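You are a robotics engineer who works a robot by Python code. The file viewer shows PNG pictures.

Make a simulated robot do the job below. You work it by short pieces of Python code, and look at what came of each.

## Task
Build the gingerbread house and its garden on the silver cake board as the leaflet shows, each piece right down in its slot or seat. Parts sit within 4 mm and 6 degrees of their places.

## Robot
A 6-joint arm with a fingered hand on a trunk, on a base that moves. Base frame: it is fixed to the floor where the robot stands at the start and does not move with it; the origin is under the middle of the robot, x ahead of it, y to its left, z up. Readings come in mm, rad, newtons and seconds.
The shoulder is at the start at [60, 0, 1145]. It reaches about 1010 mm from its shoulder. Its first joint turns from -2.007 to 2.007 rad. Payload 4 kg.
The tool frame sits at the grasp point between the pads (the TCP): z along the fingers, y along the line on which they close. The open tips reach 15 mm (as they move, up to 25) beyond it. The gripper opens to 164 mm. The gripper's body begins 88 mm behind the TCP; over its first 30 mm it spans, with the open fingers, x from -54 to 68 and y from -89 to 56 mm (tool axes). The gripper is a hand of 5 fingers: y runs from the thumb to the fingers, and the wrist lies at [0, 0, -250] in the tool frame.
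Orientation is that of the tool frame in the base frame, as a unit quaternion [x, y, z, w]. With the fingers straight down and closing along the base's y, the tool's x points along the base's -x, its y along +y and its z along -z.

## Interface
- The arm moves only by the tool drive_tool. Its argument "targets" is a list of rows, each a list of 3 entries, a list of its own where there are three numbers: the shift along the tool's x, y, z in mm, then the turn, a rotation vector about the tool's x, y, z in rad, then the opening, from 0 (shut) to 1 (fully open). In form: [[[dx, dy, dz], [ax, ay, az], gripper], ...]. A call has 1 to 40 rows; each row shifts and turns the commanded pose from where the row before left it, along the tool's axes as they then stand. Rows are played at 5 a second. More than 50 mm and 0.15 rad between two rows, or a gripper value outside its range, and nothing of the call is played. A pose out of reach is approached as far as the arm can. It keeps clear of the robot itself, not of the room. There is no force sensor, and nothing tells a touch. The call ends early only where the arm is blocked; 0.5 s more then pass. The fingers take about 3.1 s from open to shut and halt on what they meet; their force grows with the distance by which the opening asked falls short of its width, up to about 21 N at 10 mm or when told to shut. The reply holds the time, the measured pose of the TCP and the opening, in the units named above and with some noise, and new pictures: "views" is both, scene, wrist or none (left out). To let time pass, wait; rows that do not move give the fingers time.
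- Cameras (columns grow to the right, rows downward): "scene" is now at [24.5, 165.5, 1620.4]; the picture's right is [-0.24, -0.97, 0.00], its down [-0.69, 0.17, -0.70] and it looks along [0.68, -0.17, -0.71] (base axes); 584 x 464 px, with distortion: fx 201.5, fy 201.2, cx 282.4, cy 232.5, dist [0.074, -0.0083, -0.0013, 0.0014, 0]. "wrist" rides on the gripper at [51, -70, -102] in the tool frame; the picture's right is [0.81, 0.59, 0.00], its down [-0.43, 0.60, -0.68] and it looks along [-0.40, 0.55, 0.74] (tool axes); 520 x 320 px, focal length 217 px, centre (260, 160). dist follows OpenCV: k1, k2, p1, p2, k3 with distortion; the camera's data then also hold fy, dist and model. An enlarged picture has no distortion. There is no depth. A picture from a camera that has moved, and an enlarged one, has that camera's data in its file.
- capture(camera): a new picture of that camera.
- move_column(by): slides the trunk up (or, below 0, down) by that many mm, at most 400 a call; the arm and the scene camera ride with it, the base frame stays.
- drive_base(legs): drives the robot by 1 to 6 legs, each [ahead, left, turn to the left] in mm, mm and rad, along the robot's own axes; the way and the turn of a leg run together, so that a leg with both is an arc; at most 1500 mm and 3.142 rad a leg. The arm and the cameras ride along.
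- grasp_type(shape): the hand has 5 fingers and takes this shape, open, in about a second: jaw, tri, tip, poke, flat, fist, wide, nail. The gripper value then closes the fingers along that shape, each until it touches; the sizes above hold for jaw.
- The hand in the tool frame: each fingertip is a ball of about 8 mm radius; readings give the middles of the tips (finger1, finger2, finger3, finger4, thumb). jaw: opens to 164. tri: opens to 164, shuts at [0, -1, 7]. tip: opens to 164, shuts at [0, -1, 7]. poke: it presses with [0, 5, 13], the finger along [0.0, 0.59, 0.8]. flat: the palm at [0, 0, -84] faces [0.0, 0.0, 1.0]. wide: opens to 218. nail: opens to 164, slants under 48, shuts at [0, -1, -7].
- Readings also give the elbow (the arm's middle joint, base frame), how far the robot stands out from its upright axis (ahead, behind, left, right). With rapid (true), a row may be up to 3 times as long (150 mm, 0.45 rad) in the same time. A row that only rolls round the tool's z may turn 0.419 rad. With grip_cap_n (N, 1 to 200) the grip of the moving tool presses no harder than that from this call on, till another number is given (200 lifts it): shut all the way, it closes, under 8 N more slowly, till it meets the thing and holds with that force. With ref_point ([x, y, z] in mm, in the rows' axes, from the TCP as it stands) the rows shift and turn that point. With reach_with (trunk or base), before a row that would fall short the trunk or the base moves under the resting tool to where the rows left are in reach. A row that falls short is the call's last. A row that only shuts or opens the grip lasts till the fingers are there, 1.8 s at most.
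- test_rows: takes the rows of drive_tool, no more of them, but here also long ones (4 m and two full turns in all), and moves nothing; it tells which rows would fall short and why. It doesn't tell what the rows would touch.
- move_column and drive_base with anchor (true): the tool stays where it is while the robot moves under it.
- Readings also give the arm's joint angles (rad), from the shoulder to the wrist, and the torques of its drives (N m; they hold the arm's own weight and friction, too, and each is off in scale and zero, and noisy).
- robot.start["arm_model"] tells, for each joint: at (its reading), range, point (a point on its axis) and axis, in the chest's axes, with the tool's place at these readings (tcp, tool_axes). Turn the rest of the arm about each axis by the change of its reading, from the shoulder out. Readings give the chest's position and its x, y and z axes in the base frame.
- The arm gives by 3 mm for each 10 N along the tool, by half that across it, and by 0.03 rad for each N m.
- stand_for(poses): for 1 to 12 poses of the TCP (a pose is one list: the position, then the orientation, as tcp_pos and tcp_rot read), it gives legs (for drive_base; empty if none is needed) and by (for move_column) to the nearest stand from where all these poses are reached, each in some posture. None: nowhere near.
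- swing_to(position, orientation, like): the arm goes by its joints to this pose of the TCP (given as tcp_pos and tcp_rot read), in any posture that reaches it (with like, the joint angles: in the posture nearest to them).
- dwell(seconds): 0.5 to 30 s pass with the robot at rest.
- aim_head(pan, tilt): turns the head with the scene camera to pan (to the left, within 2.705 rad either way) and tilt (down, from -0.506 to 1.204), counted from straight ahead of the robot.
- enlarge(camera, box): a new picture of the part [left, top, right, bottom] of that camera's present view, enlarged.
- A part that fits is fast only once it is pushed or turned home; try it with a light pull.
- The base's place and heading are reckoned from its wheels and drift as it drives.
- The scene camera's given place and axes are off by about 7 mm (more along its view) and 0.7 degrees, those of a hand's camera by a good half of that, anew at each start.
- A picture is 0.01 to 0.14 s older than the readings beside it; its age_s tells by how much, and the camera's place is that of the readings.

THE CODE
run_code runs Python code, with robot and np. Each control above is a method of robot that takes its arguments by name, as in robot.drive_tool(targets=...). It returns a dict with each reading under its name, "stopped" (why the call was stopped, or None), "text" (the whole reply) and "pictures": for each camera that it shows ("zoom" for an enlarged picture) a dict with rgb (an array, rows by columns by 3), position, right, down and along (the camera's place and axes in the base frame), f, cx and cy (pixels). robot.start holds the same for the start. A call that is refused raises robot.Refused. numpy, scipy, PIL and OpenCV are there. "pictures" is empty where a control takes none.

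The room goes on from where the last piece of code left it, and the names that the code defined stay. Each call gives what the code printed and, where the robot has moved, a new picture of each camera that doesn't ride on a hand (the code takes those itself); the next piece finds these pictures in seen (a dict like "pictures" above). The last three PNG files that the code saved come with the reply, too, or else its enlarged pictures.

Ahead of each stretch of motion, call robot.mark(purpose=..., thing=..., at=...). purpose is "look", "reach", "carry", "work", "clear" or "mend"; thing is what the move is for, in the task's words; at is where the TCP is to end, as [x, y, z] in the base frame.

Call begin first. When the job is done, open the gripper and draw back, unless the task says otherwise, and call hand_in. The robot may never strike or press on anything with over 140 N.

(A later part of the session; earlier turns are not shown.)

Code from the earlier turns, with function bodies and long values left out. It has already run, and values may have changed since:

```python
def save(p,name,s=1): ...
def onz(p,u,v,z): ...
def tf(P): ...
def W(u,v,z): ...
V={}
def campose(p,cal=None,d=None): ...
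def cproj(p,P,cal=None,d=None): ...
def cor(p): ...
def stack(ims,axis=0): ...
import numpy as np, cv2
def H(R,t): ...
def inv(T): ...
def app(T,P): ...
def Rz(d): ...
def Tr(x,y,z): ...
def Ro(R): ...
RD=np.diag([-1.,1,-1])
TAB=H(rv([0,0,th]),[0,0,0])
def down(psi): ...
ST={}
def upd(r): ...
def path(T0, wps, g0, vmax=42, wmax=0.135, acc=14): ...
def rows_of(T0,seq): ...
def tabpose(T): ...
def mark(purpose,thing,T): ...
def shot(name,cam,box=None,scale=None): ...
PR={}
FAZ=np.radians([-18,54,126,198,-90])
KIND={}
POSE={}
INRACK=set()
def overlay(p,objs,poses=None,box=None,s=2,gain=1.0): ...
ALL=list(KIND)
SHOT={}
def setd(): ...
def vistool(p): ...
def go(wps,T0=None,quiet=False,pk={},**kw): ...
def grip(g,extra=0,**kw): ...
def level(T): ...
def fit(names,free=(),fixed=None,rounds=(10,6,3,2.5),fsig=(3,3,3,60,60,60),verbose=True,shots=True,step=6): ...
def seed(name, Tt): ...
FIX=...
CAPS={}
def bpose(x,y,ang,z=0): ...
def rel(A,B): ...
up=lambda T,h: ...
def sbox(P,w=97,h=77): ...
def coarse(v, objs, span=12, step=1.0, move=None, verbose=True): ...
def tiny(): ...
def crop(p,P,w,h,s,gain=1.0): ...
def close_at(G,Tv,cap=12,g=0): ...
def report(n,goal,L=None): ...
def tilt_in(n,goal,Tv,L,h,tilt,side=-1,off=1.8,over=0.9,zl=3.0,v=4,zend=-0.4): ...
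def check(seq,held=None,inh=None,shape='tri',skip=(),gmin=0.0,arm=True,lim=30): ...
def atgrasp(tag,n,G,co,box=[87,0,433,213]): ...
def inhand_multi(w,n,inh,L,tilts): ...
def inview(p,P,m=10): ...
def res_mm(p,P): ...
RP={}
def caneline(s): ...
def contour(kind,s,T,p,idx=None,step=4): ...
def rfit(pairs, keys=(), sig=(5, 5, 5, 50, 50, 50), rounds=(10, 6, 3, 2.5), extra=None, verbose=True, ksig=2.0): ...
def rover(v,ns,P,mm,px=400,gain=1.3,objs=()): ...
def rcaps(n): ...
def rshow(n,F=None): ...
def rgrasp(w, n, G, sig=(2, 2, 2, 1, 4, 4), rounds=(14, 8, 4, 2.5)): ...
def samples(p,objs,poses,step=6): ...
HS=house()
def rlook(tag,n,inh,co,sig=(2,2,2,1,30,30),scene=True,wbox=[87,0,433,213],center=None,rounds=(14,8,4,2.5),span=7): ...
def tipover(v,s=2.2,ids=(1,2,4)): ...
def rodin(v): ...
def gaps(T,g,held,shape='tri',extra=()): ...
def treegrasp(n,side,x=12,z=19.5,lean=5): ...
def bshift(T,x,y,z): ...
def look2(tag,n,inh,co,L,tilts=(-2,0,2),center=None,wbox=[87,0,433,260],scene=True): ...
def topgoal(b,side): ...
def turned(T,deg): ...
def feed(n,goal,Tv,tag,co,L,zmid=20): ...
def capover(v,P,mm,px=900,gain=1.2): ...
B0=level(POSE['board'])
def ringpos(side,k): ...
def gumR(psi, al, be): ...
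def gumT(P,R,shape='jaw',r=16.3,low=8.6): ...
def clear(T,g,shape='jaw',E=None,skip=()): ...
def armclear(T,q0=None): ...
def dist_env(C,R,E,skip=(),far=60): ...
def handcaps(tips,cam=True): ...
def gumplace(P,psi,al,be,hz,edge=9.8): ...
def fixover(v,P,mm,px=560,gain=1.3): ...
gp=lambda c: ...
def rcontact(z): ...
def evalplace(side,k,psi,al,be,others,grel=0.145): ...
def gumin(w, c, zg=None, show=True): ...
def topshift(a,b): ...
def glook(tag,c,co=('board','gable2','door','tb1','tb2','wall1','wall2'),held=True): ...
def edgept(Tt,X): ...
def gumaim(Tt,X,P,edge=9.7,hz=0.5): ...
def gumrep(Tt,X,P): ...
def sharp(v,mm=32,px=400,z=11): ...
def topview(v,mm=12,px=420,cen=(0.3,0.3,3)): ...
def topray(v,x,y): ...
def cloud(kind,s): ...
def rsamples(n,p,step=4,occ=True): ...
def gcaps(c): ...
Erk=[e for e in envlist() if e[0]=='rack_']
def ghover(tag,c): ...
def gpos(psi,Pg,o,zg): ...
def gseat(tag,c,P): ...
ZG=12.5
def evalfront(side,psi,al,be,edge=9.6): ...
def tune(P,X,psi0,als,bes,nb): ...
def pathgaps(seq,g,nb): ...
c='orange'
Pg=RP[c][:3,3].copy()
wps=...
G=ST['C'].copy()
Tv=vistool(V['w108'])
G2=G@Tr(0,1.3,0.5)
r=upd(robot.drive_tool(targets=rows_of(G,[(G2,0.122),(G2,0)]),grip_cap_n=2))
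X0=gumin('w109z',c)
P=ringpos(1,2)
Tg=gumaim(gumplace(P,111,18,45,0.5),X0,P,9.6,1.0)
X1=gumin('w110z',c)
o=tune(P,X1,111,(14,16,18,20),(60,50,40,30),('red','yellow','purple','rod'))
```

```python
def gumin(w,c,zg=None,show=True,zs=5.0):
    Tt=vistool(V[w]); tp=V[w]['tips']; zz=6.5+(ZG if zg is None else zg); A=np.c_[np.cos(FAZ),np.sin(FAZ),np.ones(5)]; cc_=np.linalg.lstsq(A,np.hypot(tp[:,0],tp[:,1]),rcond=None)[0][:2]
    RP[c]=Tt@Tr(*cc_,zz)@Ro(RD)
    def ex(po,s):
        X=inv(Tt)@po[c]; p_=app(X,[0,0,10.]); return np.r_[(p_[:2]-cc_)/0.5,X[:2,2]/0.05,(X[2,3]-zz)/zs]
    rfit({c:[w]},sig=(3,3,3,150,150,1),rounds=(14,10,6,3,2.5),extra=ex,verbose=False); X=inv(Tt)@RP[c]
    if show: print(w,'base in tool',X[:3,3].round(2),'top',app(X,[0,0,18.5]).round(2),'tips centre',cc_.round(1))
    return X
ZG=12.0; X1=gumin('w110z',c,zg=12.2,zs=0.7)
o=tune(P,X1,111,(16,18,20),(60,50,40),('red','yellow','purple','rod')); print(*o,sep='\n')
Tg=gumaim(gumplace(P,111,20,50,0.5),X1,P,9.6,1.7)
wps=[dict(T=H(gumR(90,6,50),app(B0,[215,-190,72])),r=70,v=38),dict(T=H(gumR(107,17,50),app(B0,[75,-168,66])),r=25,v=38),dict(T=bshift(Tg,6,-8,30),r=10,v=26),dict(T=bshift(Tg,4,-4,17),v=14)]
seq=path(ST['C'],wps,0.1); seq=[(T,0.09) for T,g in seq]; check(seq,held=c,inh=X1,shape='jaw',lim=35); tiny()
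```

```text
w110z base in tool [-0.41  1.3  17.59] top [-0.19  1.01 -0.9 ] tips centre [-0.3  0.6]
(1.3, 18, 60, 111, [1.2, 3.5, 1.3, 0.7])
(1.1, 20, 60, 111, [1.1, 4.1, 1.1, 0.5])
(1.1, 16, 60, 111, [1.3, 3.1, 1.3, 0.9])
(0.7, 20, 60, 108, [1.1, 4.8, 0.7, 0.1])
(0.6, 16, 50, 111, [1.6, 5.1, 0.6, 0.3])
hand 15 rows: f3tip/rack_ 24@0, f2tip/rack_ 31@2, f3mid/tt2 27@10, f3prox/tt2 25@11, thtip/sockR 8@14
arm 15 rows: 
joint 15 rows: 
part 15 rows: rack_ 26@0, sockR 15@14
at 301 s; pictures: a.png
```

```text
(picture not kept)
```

```python
Tg=gumaim(gumplace(P,111,19,56,0.5),X1,P,9.6,1.6)
wps[2]['T']=bshift(Tg,6,-8,30); wps[3]['T']=bshift(Tg,4,-4,17); wps[1]['T']=H(gumR(107,16,55),app(B0,[75,-168,66]))
go(wps)
Tv,_=glook(111,c,held=False); shot('w111z','wrist',[202,70,318,175],6); setd(); X=gumin('w111z',c,zg=12.2,zs=0.7); print('tool vs goal (board axes)',(B0[:3,:3].T@(Tv[:3,3]-Tg[:3,3])).round(1),rel(Tg,Tv)[3:].round(0))
Xa=X.copy(); Xa[:3,3]=(X[:3,3]+X1[:3,3])/2
Te=gumaim(Tg,Xa,P,9.7,1.5); d=edgept(Te,Xa)[1]
wps=[dict(T=Tr(*(d*0.3+[0,0,8]))@Te,r=2.5,v=5),dict(T=Te,v=2.8)]
pathgaps(path(Tv,wps,0),0.09,('red','yellow','purple'))
save(rover('w111',[c,'red','yellow','purple'],app(Tv,[0,0,20]),240,900,gain=1.1,objs=ALL),'a.png'); save(stack([topview(v)[0] for v in('w110z','w111z')],1),'b.png')
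```

```text
t 305.6 15 rows; uvz [790.6   1.1 895.4] psi 41.17 z-axis [ 0.07  0.32 -0.94] err [-2.6 -0.6  0.2 -3.6  0.7 -2.3] open 9.4 chest z 1144.6
  coarse w111 [0. 0. 0.] score 0.0238, at zero 0.0238, next 0.0185
  w111 wall2:15/1.06 gable2:20/0.13 roof1:54/0.62 tb1:90/0.44 tt1:79/1.07 board:950/0.35
  shot ('wrist', 305.6) [-0.4 -0.1 -0.1 -0.4 -0.8  0.8] sd [0.1 0.1 0.  0.5 0.3 0.2]
vis-cmd [-1.3  1.2  1.  -5.3 -3.2 -0.1] vis-read [ 1.4  1.7  0.8 -1.7 -3.9  2.2] q [-0.17  0.55  0.    1.92  0.55  0.61 -1.01]
w111z base in tool [-0.42  1.45 17.94] top [-0.2   0.89 -0.55] tips centre [-0.3  0.6]
tool vs goal (board axes) [ 4.5 -2.3 16.1] [-5. -3. -0.]
[(6.7, 6.1, 13.2), (6.4, 3.3, 8.7), (6.9, 2.2, 6.1), (7.5, 1.7, 3.7), (7.9, 0.6, 1.3)]
at 306 s; pictures: scene, a.png, b.png
```

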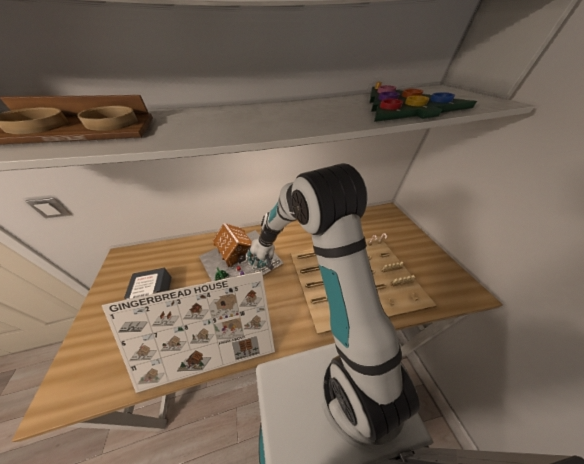

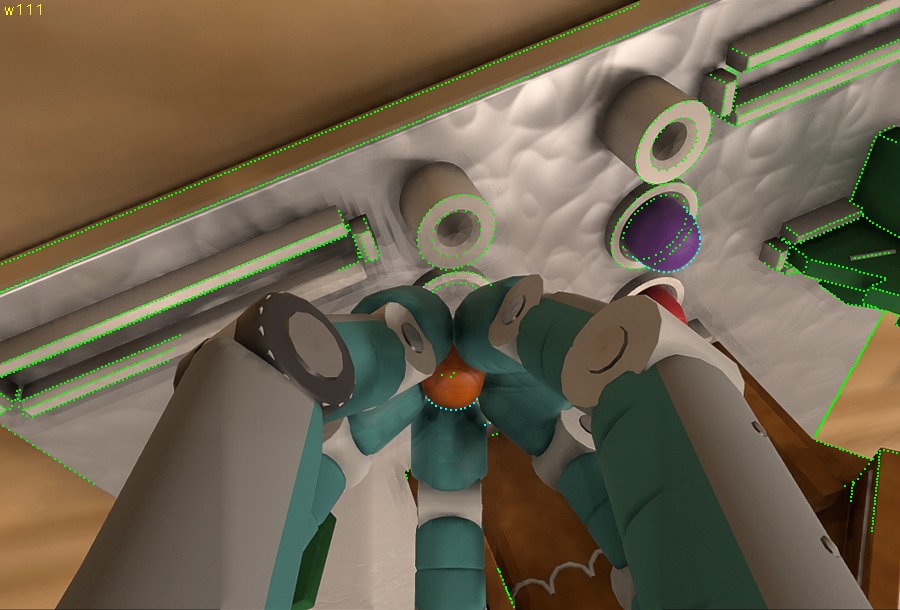

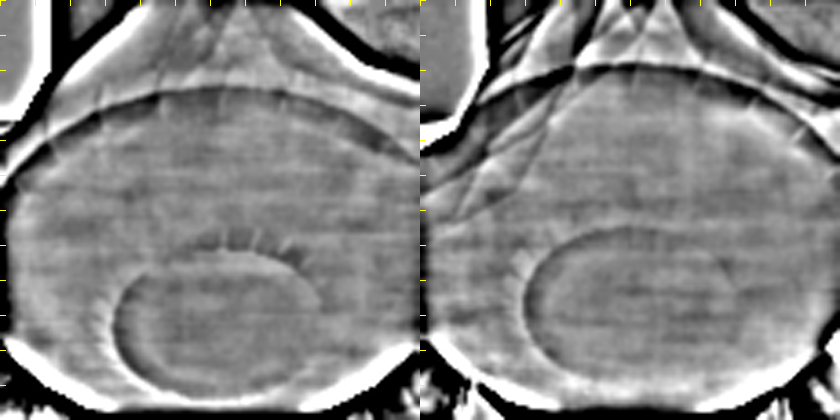

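```python
def retilt(X,deg):
    dc=app(X,[0,0,10.]); ax=np.array([-0.59*np.sin(np.radians(deg)),0.81*np.sin(np.radians(deg)),-np.cos(np.radians(deg))]); x=np.cross([0,1.,0],ax); x/=np.linalg.norm(x)
    return H(np.array([x,np.cross(ax,x),ax]).T,dc-10*ax)
Xa=retilt(X,2.5); print(Xa[:3,3])
Te=gumaim(Tg,Xa,P,9.7,1.6); d=edgept(Te,Xa)[1]
wps=[dict(T=Tr(*(d*0.3+[0,0,8]))@Te,r=2.5,v=5),dict(T=Te,v=2.8)]
pathgaps(path(Tv,wps,0),0.09,('red','yellow','purple'))
go(wps,T0=Tv)
Tv,_=glook(112,c,held=False); shot('w112z','wrist',[202,70,318,175],6); setd(); gumrep(Tv,Xa,P); pathgaps([(Tv,0)],0.135,('red','yellow','purple'))
save(stack([topview(v)[0] for v in('w111z','w112z')]+[rover('w112',[],app(Tv,[0,0,14]),80,420,gain=1.5,objs=['board'])],1),'a.png')
```

```text
[-0.04  0.79 17.94]
[(6.2, 6.5, 13.3), (5.5, 4.0, 8.8), (6.0, 2.9, 6.3), (6.7, 2.4, 3.8), (7.0, 1.3, 1.4)]
t 307.0 5 rows; uvz [791.3   7.  878.3] psi 41.09 z-axis [ 0.07  0.32 -0.95] err [-0.5 -1.8  0.6  0.1 -0.8 -0.3] open 9.8 chest z 1144.6
  coarse w112 [ 0. -1. -2.] score 0.0232, at zero 0.0083, next 0.0179
  w112 gable2:27/0.11 roof1:44/0.66 tb1:75/0.43 tt1:54/0.95 door:21/1.32 board:897/0.34
  shot ('wrist', 307.0) [ 1.4  1.1 -0.9 -0.1  0.2  0.3] sd [0.1 0.1 0.  0.6 0.3 0.2]
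vis-cmd [ 0.4 -0.5 -0.2 -2.2 -2.5  1.6] vis-read [ 0.9  1.3 -0.8 -2.3 -1.7  1.8] q [-0.18  0.59  0.    1.91  0.57  0.59 -1.03]
edge: along 9.84 side -0.57 z 1.78; tilt 18.3
[(5.1, 0.2, 2.8)]
at 307 s; pictures: scene, a.png
```

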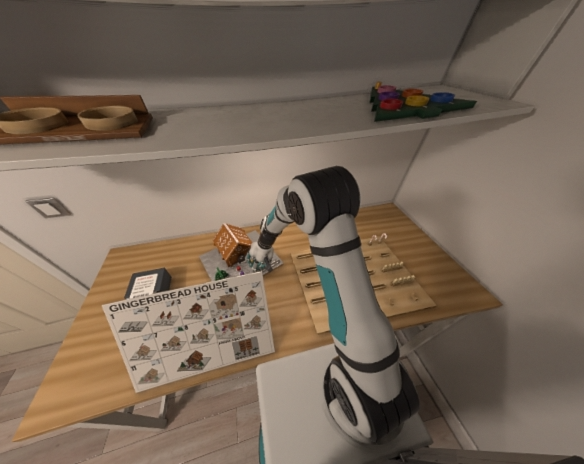

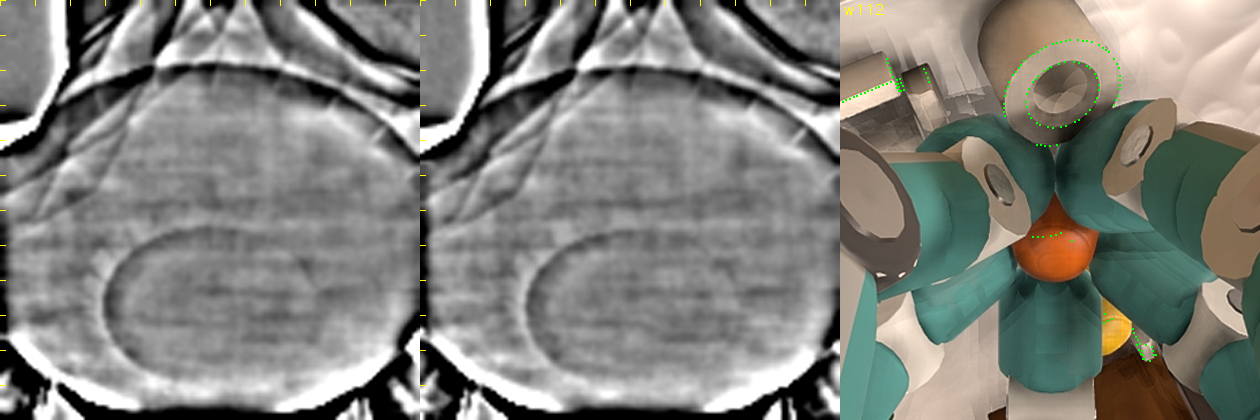

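```python
mark('clear','orange gumdrop',ST['C']); grip(0.13)
Tv=gseat(113,c,P)
```

```text
t 308.4 open 22.3 tips [[11.2, 14.7, 6.6], [-10.7, 14.4, 6.0], [-0.4, -18.2, 7.1]] 
  coarse w113 [ 0. -1. -1.] score 0.0251, at zero 0.0094, next 0.0167
  w113 gable2:12/0.19 roof1:21/0.54 tb1:76/0.42 tt1:50/1.14 tb2:19/1.14 door:41/1.28 board:842/0.37
  shot ('wrist', 308.4) [ 1.3  0.6 -0.3 -0.6 -0.   0.2] sd [0.1 0.1 0.  0.7 0.3 0.2]
vis-cmd [ 0.2 -0.3  0.2 -2.9 -3.4  1. ] vis-read [ 0.9  1.4 -0.1 -3.  -2.6  1.3] q [-0.18  0.59  0.    1.91  0.57  0.59 -1.03]
 orange/w113z:44/0.53
  moved orange [-0.5 -0.3 -0.  -0.   0.1 -0. ] sd [0.1 0.3 0.2 2.  2.  1. ]
[-0.5 -0.3 -0.  -0.   0.1 -0. ]
at 308 s; pictures: scene, a.png
```

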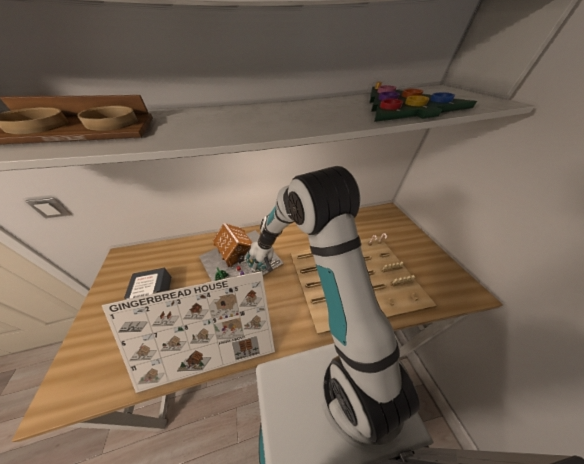

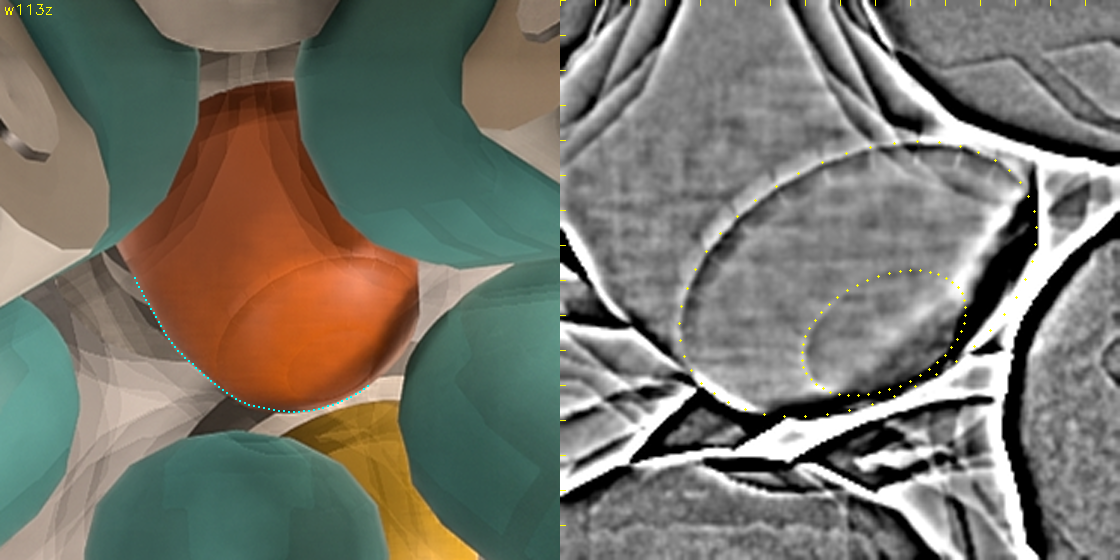

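```python
print({k:round(PR[k],1) for k in('fL','fz0','fz1','fH','fw','fs','Ifence','Rfence','rhf','Xfence','Yfence','by0','by1','bw')})
for side,n in((-1,'fence2'),(1,'fence1')):
    goal=bpose(side*PR['Xfence'],PR['Yfence'],0,-0.5); F=level(POSE[n]); F=F@Ro(Rz(180)) if tf(F[:3,0])[1]>0 else F
    for x in(-18.3,-9,0,9,18.3):
        G=treegrasp(n,side,x=x,z=20.5,lean=0); T=goal@inv(F)@G; print(side,x,gaps(T,0.0,n).split('|')[0],'||',gaps(T,0.14,n))
    print(gaps(G,0.2,n))
tiny()
```

```text
{'fL': np.float64(44.3), 'fz0': np.float64(21.8), 'fz1': np.float64(33.3), 'fH': np.float64(40.1), 'fw': np.float64(6.0), 'fs': np.float64(18.4), 'Ifence': np.float64(45.7), 'Rfence': np.float64(45.1), 'rhf': np.float64(7.2), 'Xfence': np.float64(94.8), 'Yfence': np.float64(-159.3), 'by0': np.float64(-177.9), 'by1': np.float64(89.6), 'bw': np.float64(154.2)}
-1 -18.3 f2tip/board 5 f2prox/tt1 6 f4tip/sockR 15 f1tip/strut 19  || f2prox/tt1 -1 f2tip/board 8 f3mid/purple 15 f4tip/sockR 15 f1tip/strut 19 | arm leaflet 71 q5 0.00 q6 0.71 q7 0.17
-1 -9 f2prox/tt1 4 f2tip/board 5 f1tip/strut 16 f4tip/btop 20  || f2prox/tt1 -1 f2tip/board 8 f1tip/strut 16 f4tip/btop 20 | arm leaflet 69 q5 0.00 q6 0.71 q7 0.19
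-1 0 f2prox/tt1 5 f2tip/board 5 f1tip/strut 13 f4tip/btop 19  || f2mid/tt1 2 f2tip/board 8 f1tip/strut 13 f4tip/btop 19 | arm leaflet 66 q5 0.00 q6 0.71 q7 0.21
-1 9 f2tip/board 5 f2mid/tt1 9 f1tip/strut 11 f4tip/sockL 17  || f2mid/tt1 6 f2tip/board 8 f1tip/strut 11 f4tip/sockL 17 | arm leaflet 64 q5 0.00 q6 0.72 q7 0.22
-1 18.3 f2tip/board 5 f1tip/strut 12 f3mid/tt1 13 f4tip/sockL 14  || f2tip/board 8 f3mid/tt1 10 f1tip/strut 12 f4tip/sockL 14 f3prox/tb1 17 | arm leaflet 61 q5 -0.00 q6 0.72 q7 0.24
f2tip/rack_ 7 f1tip/rack 16 | arm - 99 q5 0.00 q6 0.66 q7 -0.92
1 -18.3 f3prox/tt2 4 f2tip/board 6 f1tip/sockL 15  || f3prox/tt2 -3 f2tip/board 8 f2mid/orange 15 f1tip/sockL 15 | arm - 99 q5 0.00 q6 0.70 q7 -0.12
1 -9 f3prox/tt2 3 f2tip/board 6 f1tip/btop 20  || f3prox/tt2 -2 f2tip/board 8 f1tip/btop 20 | arm - 99 q5 0.00 q6 0.70 q7 -0.14
1 0 f3prox/tt2 4 f2tip/board 6 f1tip/btop 19  || f3mid/tt2 1 f2tip/board 8 f1tip/btop 19 | arm - 99 q5 0.00 q6 0.71 q7 -0.16
1 9 f2tip/board 6 f3mid/tt2 8 f1tip/sockR 17  || f3mid/tt2 4 f2tip/board 8 f1tip/sockR 17 | arm - 99 q5 0.00 q6 0.71 q7 -0.18
1 18.3 f2tip/board 6 f2mid/tt2 12 f1tip/sockR 14  || f2tip/board 8 f2mid/tt2 10 f1tip/sockR 14 f2prox/tb2 16 | arm - 99 q5 0.00 q6 0.71 q7 -0.19
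f2tip/rack_ 7 thmid/fence2 12 f1tip/rack 16 f4tip/table 19 | arm - 99 q5 0.00 q6 0.78 q7 -0.86
at 308 s; pictures: a.png
```

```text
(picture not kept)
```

```python
Ps=W(615,203,890); L=[(round(float(res_mm(V[v],Ps)),2),v) for v in V if 'f' in V[v] and V[v].get('cam')=='wrist' and inview(V[v],Ps)]; print(sorted(L))
def strutover(v):
    p=V[v]; im=np.clip(p['rgb']*1.3,0,255).astype(np.uint8).copy()
    for vv in(191,215):
        Q=np.array([W(460,vv,851),W(640,vv,851),W(560,vv,1020),W(460,vv,851)])
        for a,b in zip(Q[:-1],Q[1:]):
            X=a+(b-a)*np.linspace(0,1,60)[:,None]; R,o=campose(p); X=X[((X-o)@R)[:,2]>20]
            if len(X):
                for x in cproj(p,X):
                    if np.abs(x).max()<5000: cv2.circle(im,(int(x[0]),int(x[1])),1,(0,255,255),-1)
    cv2.putText(im,v,(3,14),0,0.5,(255,255,0)); return cv2.resize(im,(700,int(700*im.shape[0]/im.shape[1])))
sel=[v for _,v in sorted(L)][:4]
if sel: save(stack([stack([strutover(v) for v in sel[i:i+2]],1) for i in range(0,len(sel),2)]),'a.png')
else: tiny()
```

```text
[(0.51, 'w42'), (0.51, 'w43'), (0.52, 'w41'), (0.78, 'w2'), (1.66, 'w0_a'), (3.11, 'w2full')]
at 308 s; pictures: a.png
```

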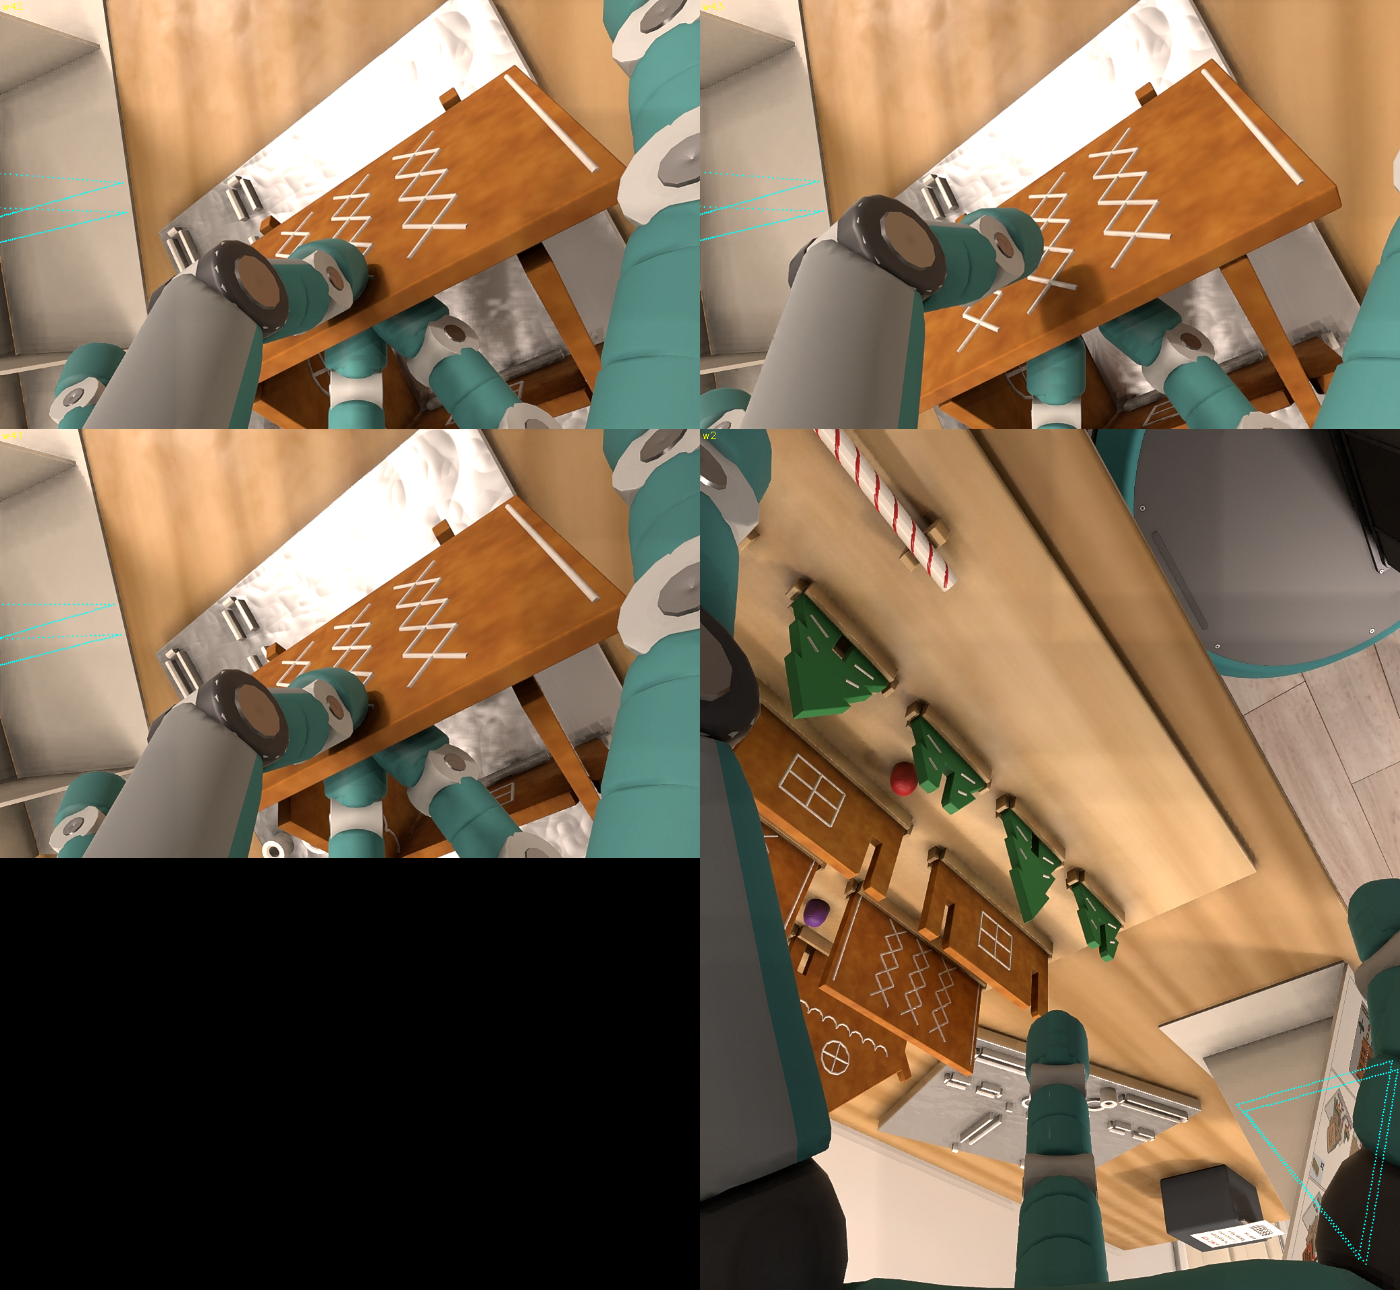

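```python
def pz(v,x,y,z=850.5):
    s=V[v]['rgb'].shape[1]/700; return tf(onz(cor(V[v]),x*s,y*s,z)).round(0)
print('A tip',pz('w42',100,45),pz('w41',76,461-429),'A base line',pz('w42',0,100))
print('B base line',pz('w42',15,355),pz('w42',90,349),pz('w41',10,782-429))
print('w2 tip',pz('w2',1203-700,1058-429),'w2 base',pz('w2',1332-700,1015-429),'foot corner',pz('w2',1160-700,1027-429))
save(stack([np.clip(V['w42']['rgb'][:, :330]*1.2,0,255).astype(np.uint8),np.clip(V['w41']['rgb'][:, :330]*1.2,0,255).astype(np.uint8),crop(V['w2'],W(570,100,920),450,450,1.4,1.2)],1),'a.png')
```

```text
A tip [636. 325. 850.] [635. 326. 850.] A base line [498. 318. 850.]
B base line [459.  80. 850.] [571.  81. 850.] [445.  77. 850.]
w2 tip [625.  65. 850.] w2 base [485.  62. 850.] foot corner [633. -17. 850.]
at 308 s; pictures: a.png
```

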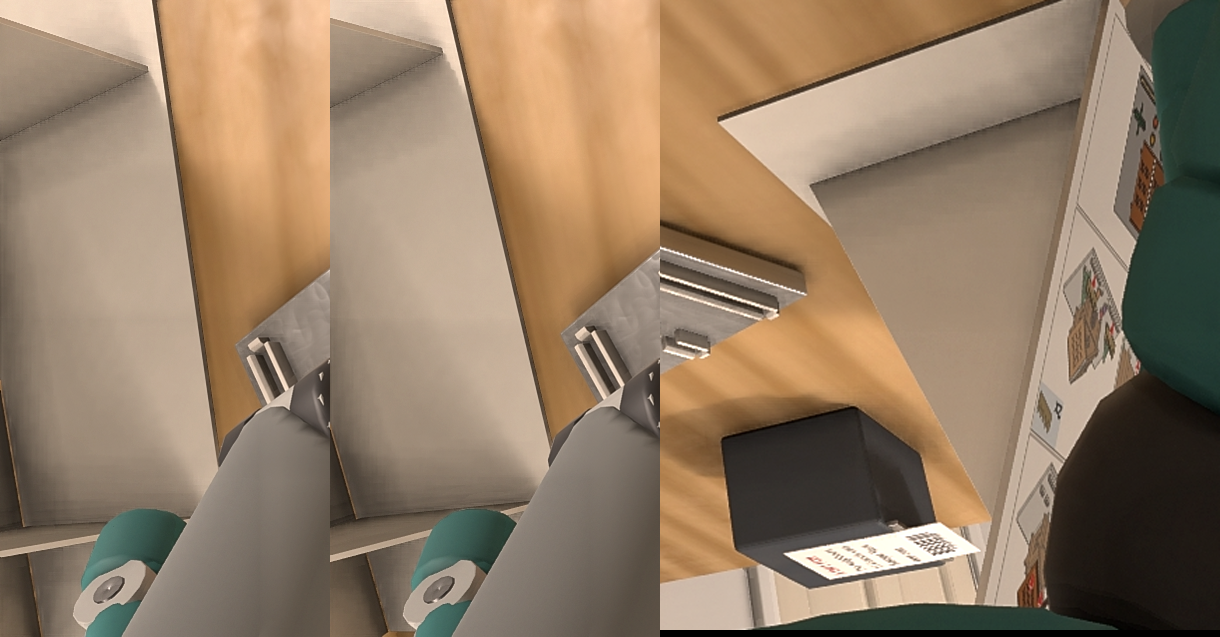

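```python
FIX.pop('strut')
for k,vv in(('strutR',76),('strutL',325)): FIX[k]=(TAB@Tr(0,vv,0),np.array([(460,851),(638,851),(603,1104)],float),10)
n='fence2'; F=level(POSE[n]); F=F@Ro(Rz(180)) if tf(F[:3,0])[1]>0 else F
G=treegrasp(n,-1,x=18.4,z=20.5,lean=0); Gc=G@Tr(0,-1.5,-3.5)
goal=bpose(-PR['Xfence'],PR['Yfence'],0,-0.5); print(gaps(goal@inv(F)@G,0.14,n))
TA=H(gumR(88,0,0),app(B0,[235,-205,85]))
wps1=[dict(T=bshift(Tv,1.5,-1.5,13),r=4,v=8),dict(T=bshift(Tv,10,-14,34),r=14,g=0.2,v=22),dict(T=H(gumR(103,12,56),app(B0,[95,-178,72])),r=35),dict(T=TA,g=0.6)]
pathgaps(path(Tv,[dict(wps1[0],v=2.5)],0.13),0.13,('red','yellow','purple','orange'))
seq=path(Tv,wps1,ST['g']); check(seq,shape='jaw',lim=35); print(gaps(TA,1.0,'none'))
wps2=[dict(T=H(down(2),W(595,-545,960)),r=55,g=0.3),dict(T=up(Gc,35),r=18,g=0.22),dict(T=Gc,g=0.22,v=13)]
seq=path(TA,wps2,1.0); check(seq,lim=35); print([round(g,2) for _,g in seq]); tiny()
```

```text
f2tip/board 8 f3mid/tt1 10 f4tip/sockL 14 f3prox/tb1 17 | arm leaflet 61 q5 -0.00 q6 0.72 q7 0.24
[(0.7, 1.3, 4.2), (2.2, 1.6, 6.1), (3.9, 2.2, 8.1), (3.8, 2.7, 10.1), (3.9, 3.7, 12.1), (4.1, 4.9, 14.2)]
hand 10 rows: thtip/sockR 2@0, f3prox/roof2 5@1, f3prox/tt2 18@3, f3mid/tt2 22@4
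arm 10 rows: 
joint 10 rows: 
 | arm shelf2 81 q5 0.00 q6 0.82 q7 -0.41
hand 16 rows: thtip/fence2 33@11, f2tip/fence2 8@15
arm 16 rows: 
joint 16 rows: 
[0.98, 0.93, 0.87, 0.79, 0.72, 0.65, 0.58, 0.51, 0.44, 0.37, 0.3, 0.25, 0.22, 0.22, 0.22, 0.22]
at 308 s; pictures: a.png
```

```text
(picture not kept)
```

```python
wps1[1]['g']=0.14; wps1[2]['g']=0.25
mark('reach','fence',G); go(wps1,T0=Tv)
r=upd(robot.grasp_type(shape='tri')); ST['g']=1.0
go(wps2)
Tv=atgrasp(114,n,G,[n,'rack_'],box=[87,0,433,240])
shot('s114','scene',sbox(app(HS,[0,-90,30])),6); fit(['s114'],verbose=False)
save(overlay(V['w114'],ALL+['rack_'],s=0.9,gain=1.2),'a.png'); save(rover('s114',['red','yellow','purple','orange'],app(HS,[0,-100,10]),130,600,gain=1.0),'b.png')
```

```text
t 310.9 10 rows; uvz [ 796.8 -202.6  942.3] psi 19.92 z-axis [-0.01 -0.   -1.  ] err [-0.3  0.9  1.2  6.2 -1.1 -5.7] open 79.0 chest z 1143.9
t 316.2 16 rows; uvz [ 582.9 -563.4  884.4] psi 0.45 z-axis [-0.01  0.   -1.  ] err [-3.2  0.2 -4.1  5.3  3.4 -7.8] open 36.2 chest z 1143.9
  coarse w114 [ 0. -2. -1.] score 0.0193, at zero 0.0058, next 0.0150
  w114 fence1:75/0.40 fence2:194/0.44 rack_:452/0.38
  shot ('wrist', 316.2) [ 0.7  0.4 -1.   1.4  5.8  0.1] sd [0.1 0.1 0.1 0.5 0.7 0.3]
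grasp offset [ -0.6  -0.5  -6.2   3.1   5.  -10.6]
at 316 s; pictures: scene, a.png, b.png
```

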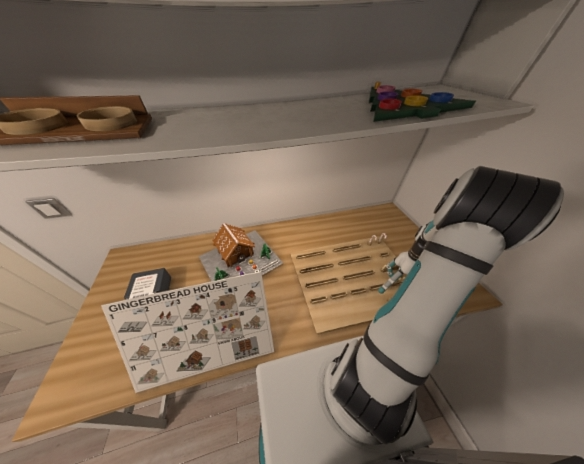

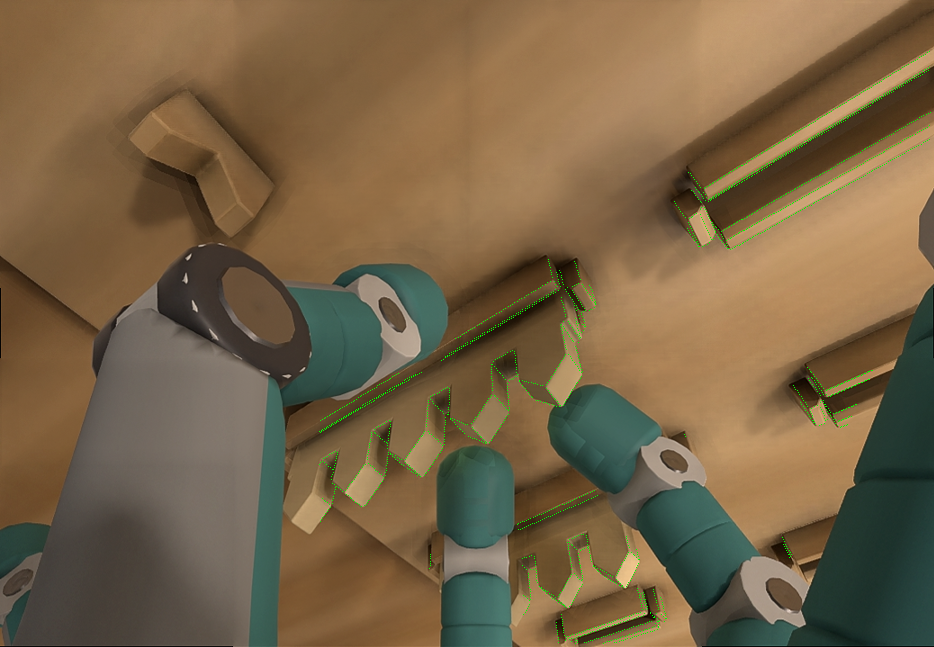

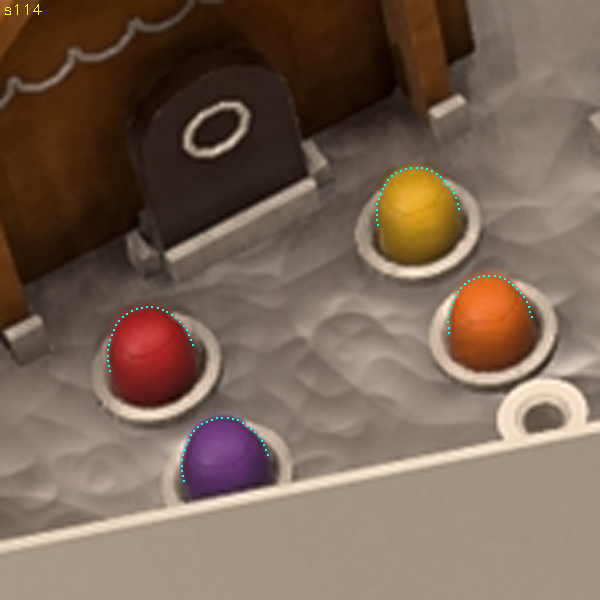

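```python
G=treegrasp(n,-1,x=18.4,z=20.3,lean=0)@Tr(0,0.5,0); close_at(G,Tv,cap=10)
if tf(POSE[n][:3,0])[1]>0: POSE[n]=POSE[n]@Ro(Rz(180))
inh=inv(G)@POSE[n]; INRACK.discard(n); Tg=goal@inv(inh); print(tabpose(Tg))
shot('w115','wrist',[87,0,433,213],3); seed('w115',G)
i1=inhand_multi('w115',n,inh,20.3,(-4,-2,0,2,4)); POSE[n]=vistool(V['w115'])@i1
print('pinch point in tool',app(i1,[-18.4,0,20.3]).round(1))
save(overlay(V['w115'],ALL,box=[250,150,800,620],s=1.6,gain=1.3),'a.png')
wps=[dict(T=up(G,18),r=6,v=8),dict(T=Tr(*W(5,25,60))@G,r=30,v=28),dict(T=bshift(Tg,330,-20,52),r=90),dict(T=bshift(Tg,30,-4,48),r=25),dict(T=bshift(Tg,0,-2,14),v=16)]
seq=path(ST['C'],wps,0); check(seq,held=n,inh=inh,lim=40)
```

```text
t 318.2 open 5.3 tips [[6.5, 8.5, 6.5], [-6.3, 8.1, 6.3], [-0.5, -10.2, 6.1]] 
uvz [711.2 138.4 884.8] psi 21.60 z-axis [-0. -0. -1.]
  in hand [np.float64(0.68), np.float64(0.67), np.float64(0.67), np.float64(0.67), np.float64(0.67)] [  0.9  -0.7   1.  -25.5  18.4   5.2]
pinch point in tool [-0.9 -2.   5.1]
hand 26 rows: thtip/rack_ 9@0, f3mid/tt2 38@17, cam/strutR 20@20, f2prox/tt1 27@22, f2mid/tt1 18@24, f3mid/tt1 18@25
arm 26 rows: 
joint 26 rows: 
part 26 rows: rack_ 0@0, fence1 31@6, sockR 33@20, sockL 9@24, board 6@25
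at 318 s; pictures: scene, a.png
```

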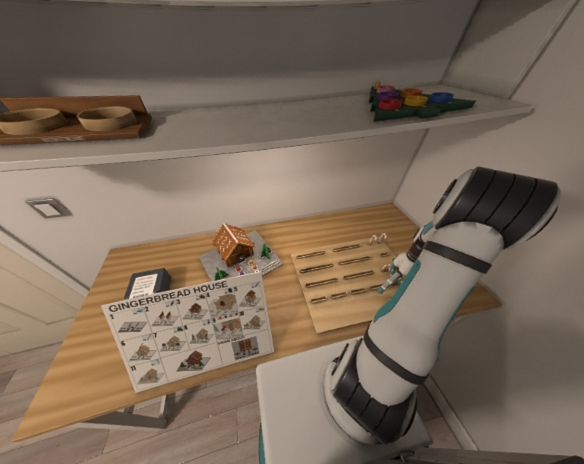

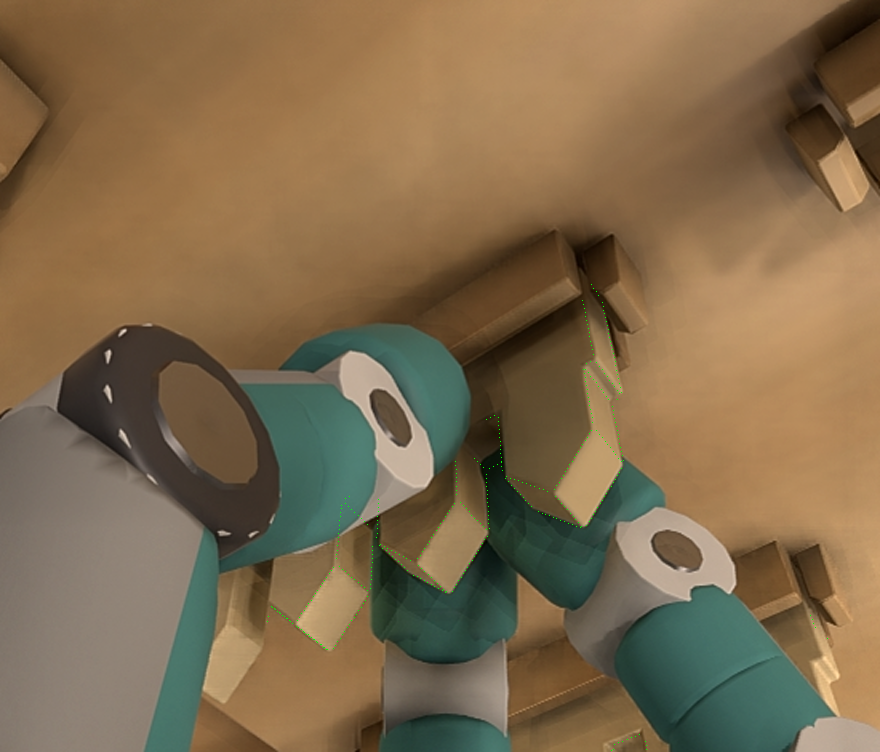

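```python
wps[-1]['T']=bshift(Tg,-1,-1,17)
mark('carry','fence',Tg); go(wps)
CO=['board','tb1','tt1']
Tv=look2(116,n,i1,CO,20.3,tilts=(-6,-4,-2,0,2,4),wbox=[60,0,460,240],scene=False); report(n,goal,44.3)
print('pinch point in tool',app(inv(Tv)@POSE[n],[-18.4,0,20.3]).round(1))
save(overlay(V['w116'],ALL,s=1.0,gain=1.2),'a.png')
```

```text
t 324.4 26 rows; uvz [716.  136.8 896.7] psi 21.20 z-axis [-0.   -0.01 -1.  ] err [-4.2  4.9  5.1  4.7 -7.3  6.9] open 5.4 chest z 1144.5
  coarse w116 [-2.  0.  1.] score 0.0225, at zero 0.0138, next 0.0172
  in hand [np.float64(0.64), np.float64(0.64), np.float64(0.63), np.float64(0.63), np.float64(0.63), np.float64(0.63)] [ -0.    0.2   0.7 -14.8   1.9  -0.6]
  w116 fence2:168/0.33 gable2:28/0.29 tb1:57/0.48 tt1:33/0.55 door:11/1.16 board:338/0.38
  moved fence2 [ 0.   0.1 -0.1  0.7  2.   0.9] sd [0.1 0.1 0.2 3.3 3.  3.1]
  shot ('wrist', 324.4) [-0.8 -0.7  2.1 -8.8  6.8  6.8] sd [0.1 0.2 0.1 1.1 0.7 0.5]
vis-cmd [ -4.6   5.1   7.6 -11.9  -5.5   7.7] vis-read [ -0.4   0.3   2.5 -16.6   1.8   0.9]
part in goal frame [  4.26   2.98  11.17 -28.43  14.97  -2.83]
ends [[-40.03, 3.12, 11.83], [48.56, 2.85, 10.51]]
pinch point in tool [-0.9 -1.8  4.4]
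at 324 s; pictures: scene, a.png
```

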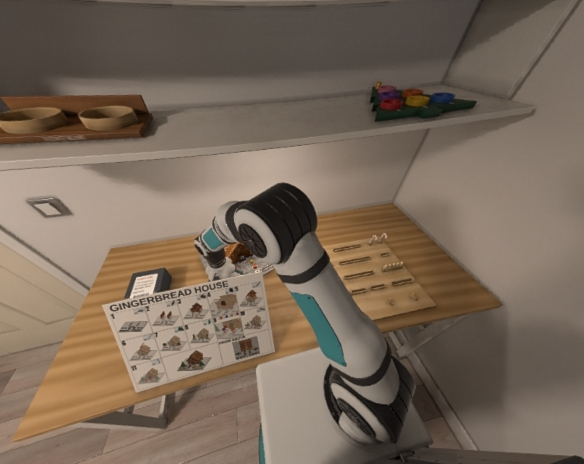

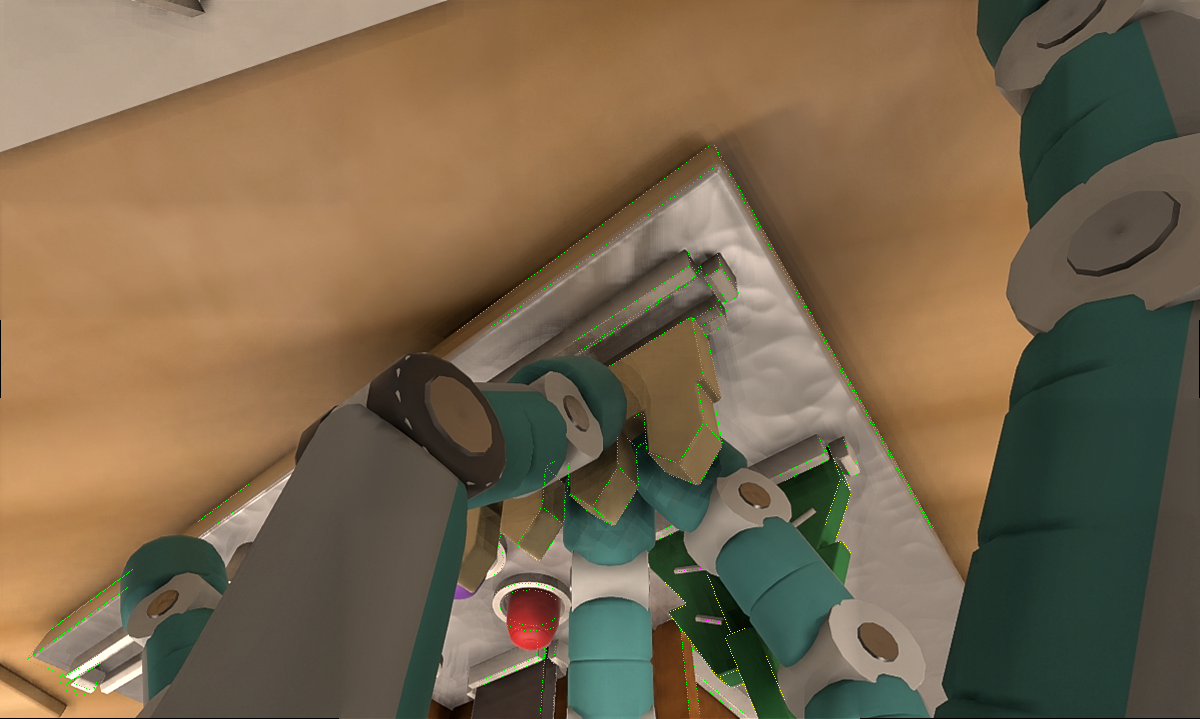

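```python
ih=inv(Tv)@POSE[n]
SHOT[('wrist',V['w116']['pose'])]=np.zeros(6); setd(); coarse('w116',['board'],span=5)
for rng in(6,4,3,2.5):
    POSE[n]=vistool(V['w116'])@ih; fit(['w116'],free=['tb1','tt1'],rounds=(rng,),fsig=(.5,.5,.2,10,10,10),verbose=rng==2.5)
Tv=vistool(V['w116']); POSE[n]=Tv@ih; print('vis-read',rel(ST['T'],Tv).round(1)); report(n,goal,44.3)
shot('w116z','wrist',[240,40,327,130],6); setd()
save(overlay(V['w116z'],['board',n],s=1.7,gain=1.5),'a.png'); save(overlay(V['w116'],ALL,box=[0,450,700,720],s=1.7,gain=1.0),'b.png')
```

```text
coarse w116 [-1.  0. -1.] score 0.0226, at zero 0.0136, next 0.0186
  w116 tb1:57/0.23 tt1:33/0.16 gable2:28/0.32 fence2:170/0.36 door:10/0.85 board:344/0.58
  moved tb1 [ 0.   0.  -0.   0.4 -0.8 -0.9] sd [0.1 0.3 0.2 5.9 3.4 5.6]
  moved tt1 [ 0.  -0.1 -0.  -0.3 -0.2  1.2] sd [0.7 0.4 0.2 6.  9.3 9.2]
  shot ('wrist', 324.4) [ 0.3  1.2  0.9 -0.5 -1.4  0.4] sd [0.1 0.1 0.1 0.6 0.5 0.4]
vis-read [-0.2  0.1  1.1 -3.8 -1.7  1.8]
part in goal frame [  4.11   2.47  12.67 -41.27  11.56  -3.92]
ends [[-40.19, 2.65, 13.17], [48.41, 2.29, 12.16]]
at 324 s; pictures: a.png, b.png
```

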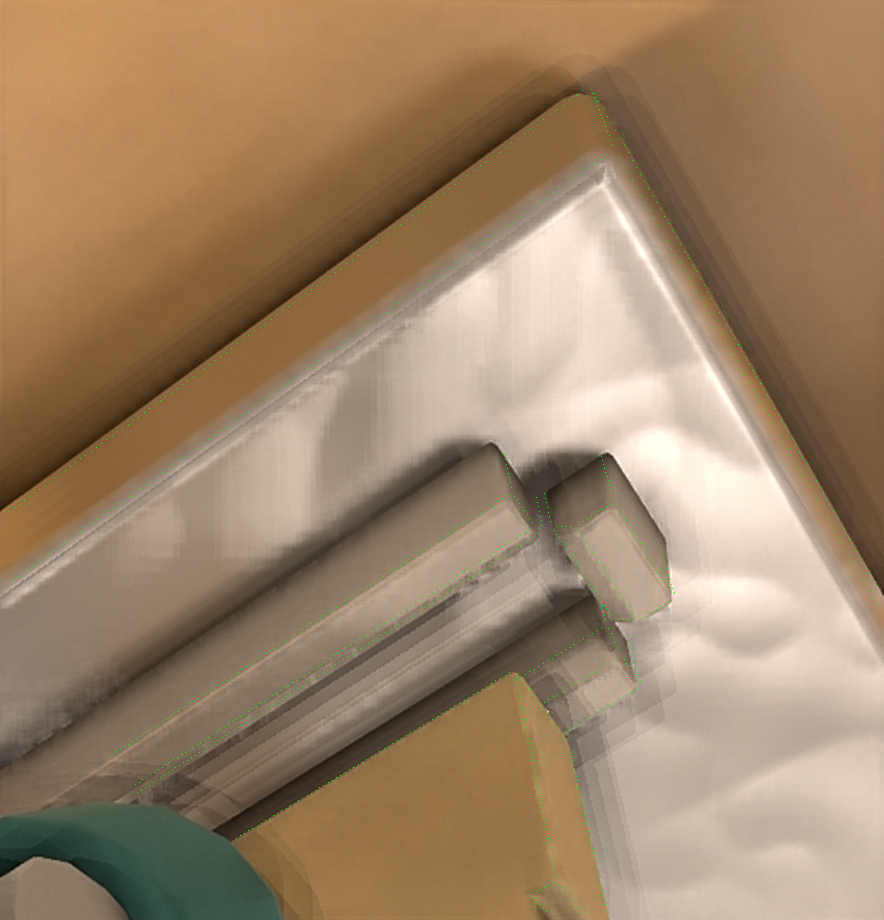

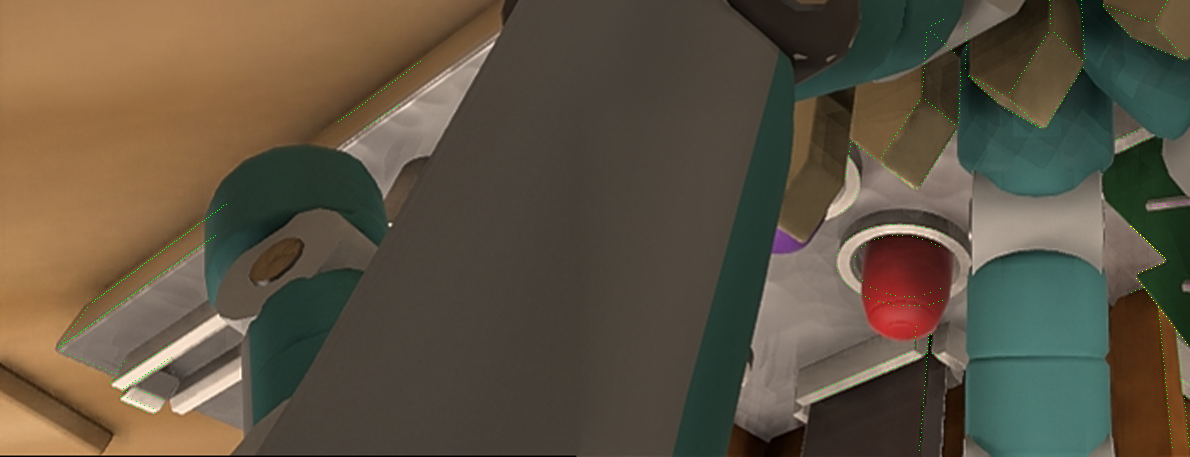

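```python
Tv=bshift(Tv,0.05,0.2,-0.4); POSE[n]=Tv@ih
wps,inh=tilt_in(n,goal,Tv,44.3,7.7,0.055,side=-1,off=1.0,over=0.3)
seq=path(Tv,wps,0); check(seq,held=n,inh=inh); print(gaps(wps[-1]['T'],0.14,n))
go(wps,T0=Tv)
def fitcam(w,n,inh,fre=()):
    SHOT[('wrist',V[w]['pose'])]=np.zeros(6); setd(); POSE[n]=vistool(V[w])@inh; coarse(w,['board'],span=5)
    for rng in(5,3,2.5): POSE[n]=vistool(V[w])@inh; fit([w],fixed=[k for k in KIND if k!=n],rounds=(rng,),verbose=False)
Tv=look2(117,n,inh,CO,19,wbox=[60,0,460,240],scene=False); report(n,goal,44.3)
shot('w117z','wrist',[220,50,336,170],6); setd(); save(overlay(V['w117z'],['board',n],s=1.3,gain=1.5),'a.png')
```

```text
hand 10 rows: f2mid/tt1 14@0, thtip/board 2@9
arm 10 rows: leaflet 49@4
joint 10 rows: 
part 10 rows: board 1@4, btop 1@9
thtip/board 5 f3mid/tt1 10 f4tip/sockL 13 f3prox/tb1 16 | arm leaflet 51 q5 -0.05 q6 0.67 q7 0.30
t 326.9 10 rows; uvz [711.3 140.3 884.3] psi 21.38 z-axis [ 0.04 -0.01 -1.  ] err [ 0.3  0.5 -1.9  2.7 -3.  -0.8] open 5.6 chest z 1144.5
  coarse w117 [-2.  0.  1.] score 0.0201, at zero 0.0128, next 0.0172
  in hand [np.float64(0.53), np.float64(0.52), np.float64(0.51)] [ -0.   -0.1  -0.7 -68.4  20.6   9.4]
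  w117 fence2:125/0.41 gable2:12/0.33 tb1:39/0.41 tt1:57/0.29 door:10/0.43 board:375/0.41
  moved fence2 [-0.1 -0.2 -0.2 -8.8  4.5  2.3] sd [ 0.2  0.4  0.2 10.2  4.5  4.2]
  shot ('wrist', 326.9) [-0.6  0.1  2.  -5.4  1.8  3.3] sd [0.1 0.2 0.1 1.1 0.6 0.5]
vis-cmd [-0.1  1.3 -0.2 -4.2 -2.2  0.2] vis-read [-0.5  0.8  1.7 -6.9  0.8  1. ]
part in goal frame [ -0.6   -0.19  -0.93 -73.42  22.86  11.43]
ends [[-44.88, -0.66, 0.1], [43.69, 0.28, -1.96]]
at 327 s; pictures: scene, a.png
```

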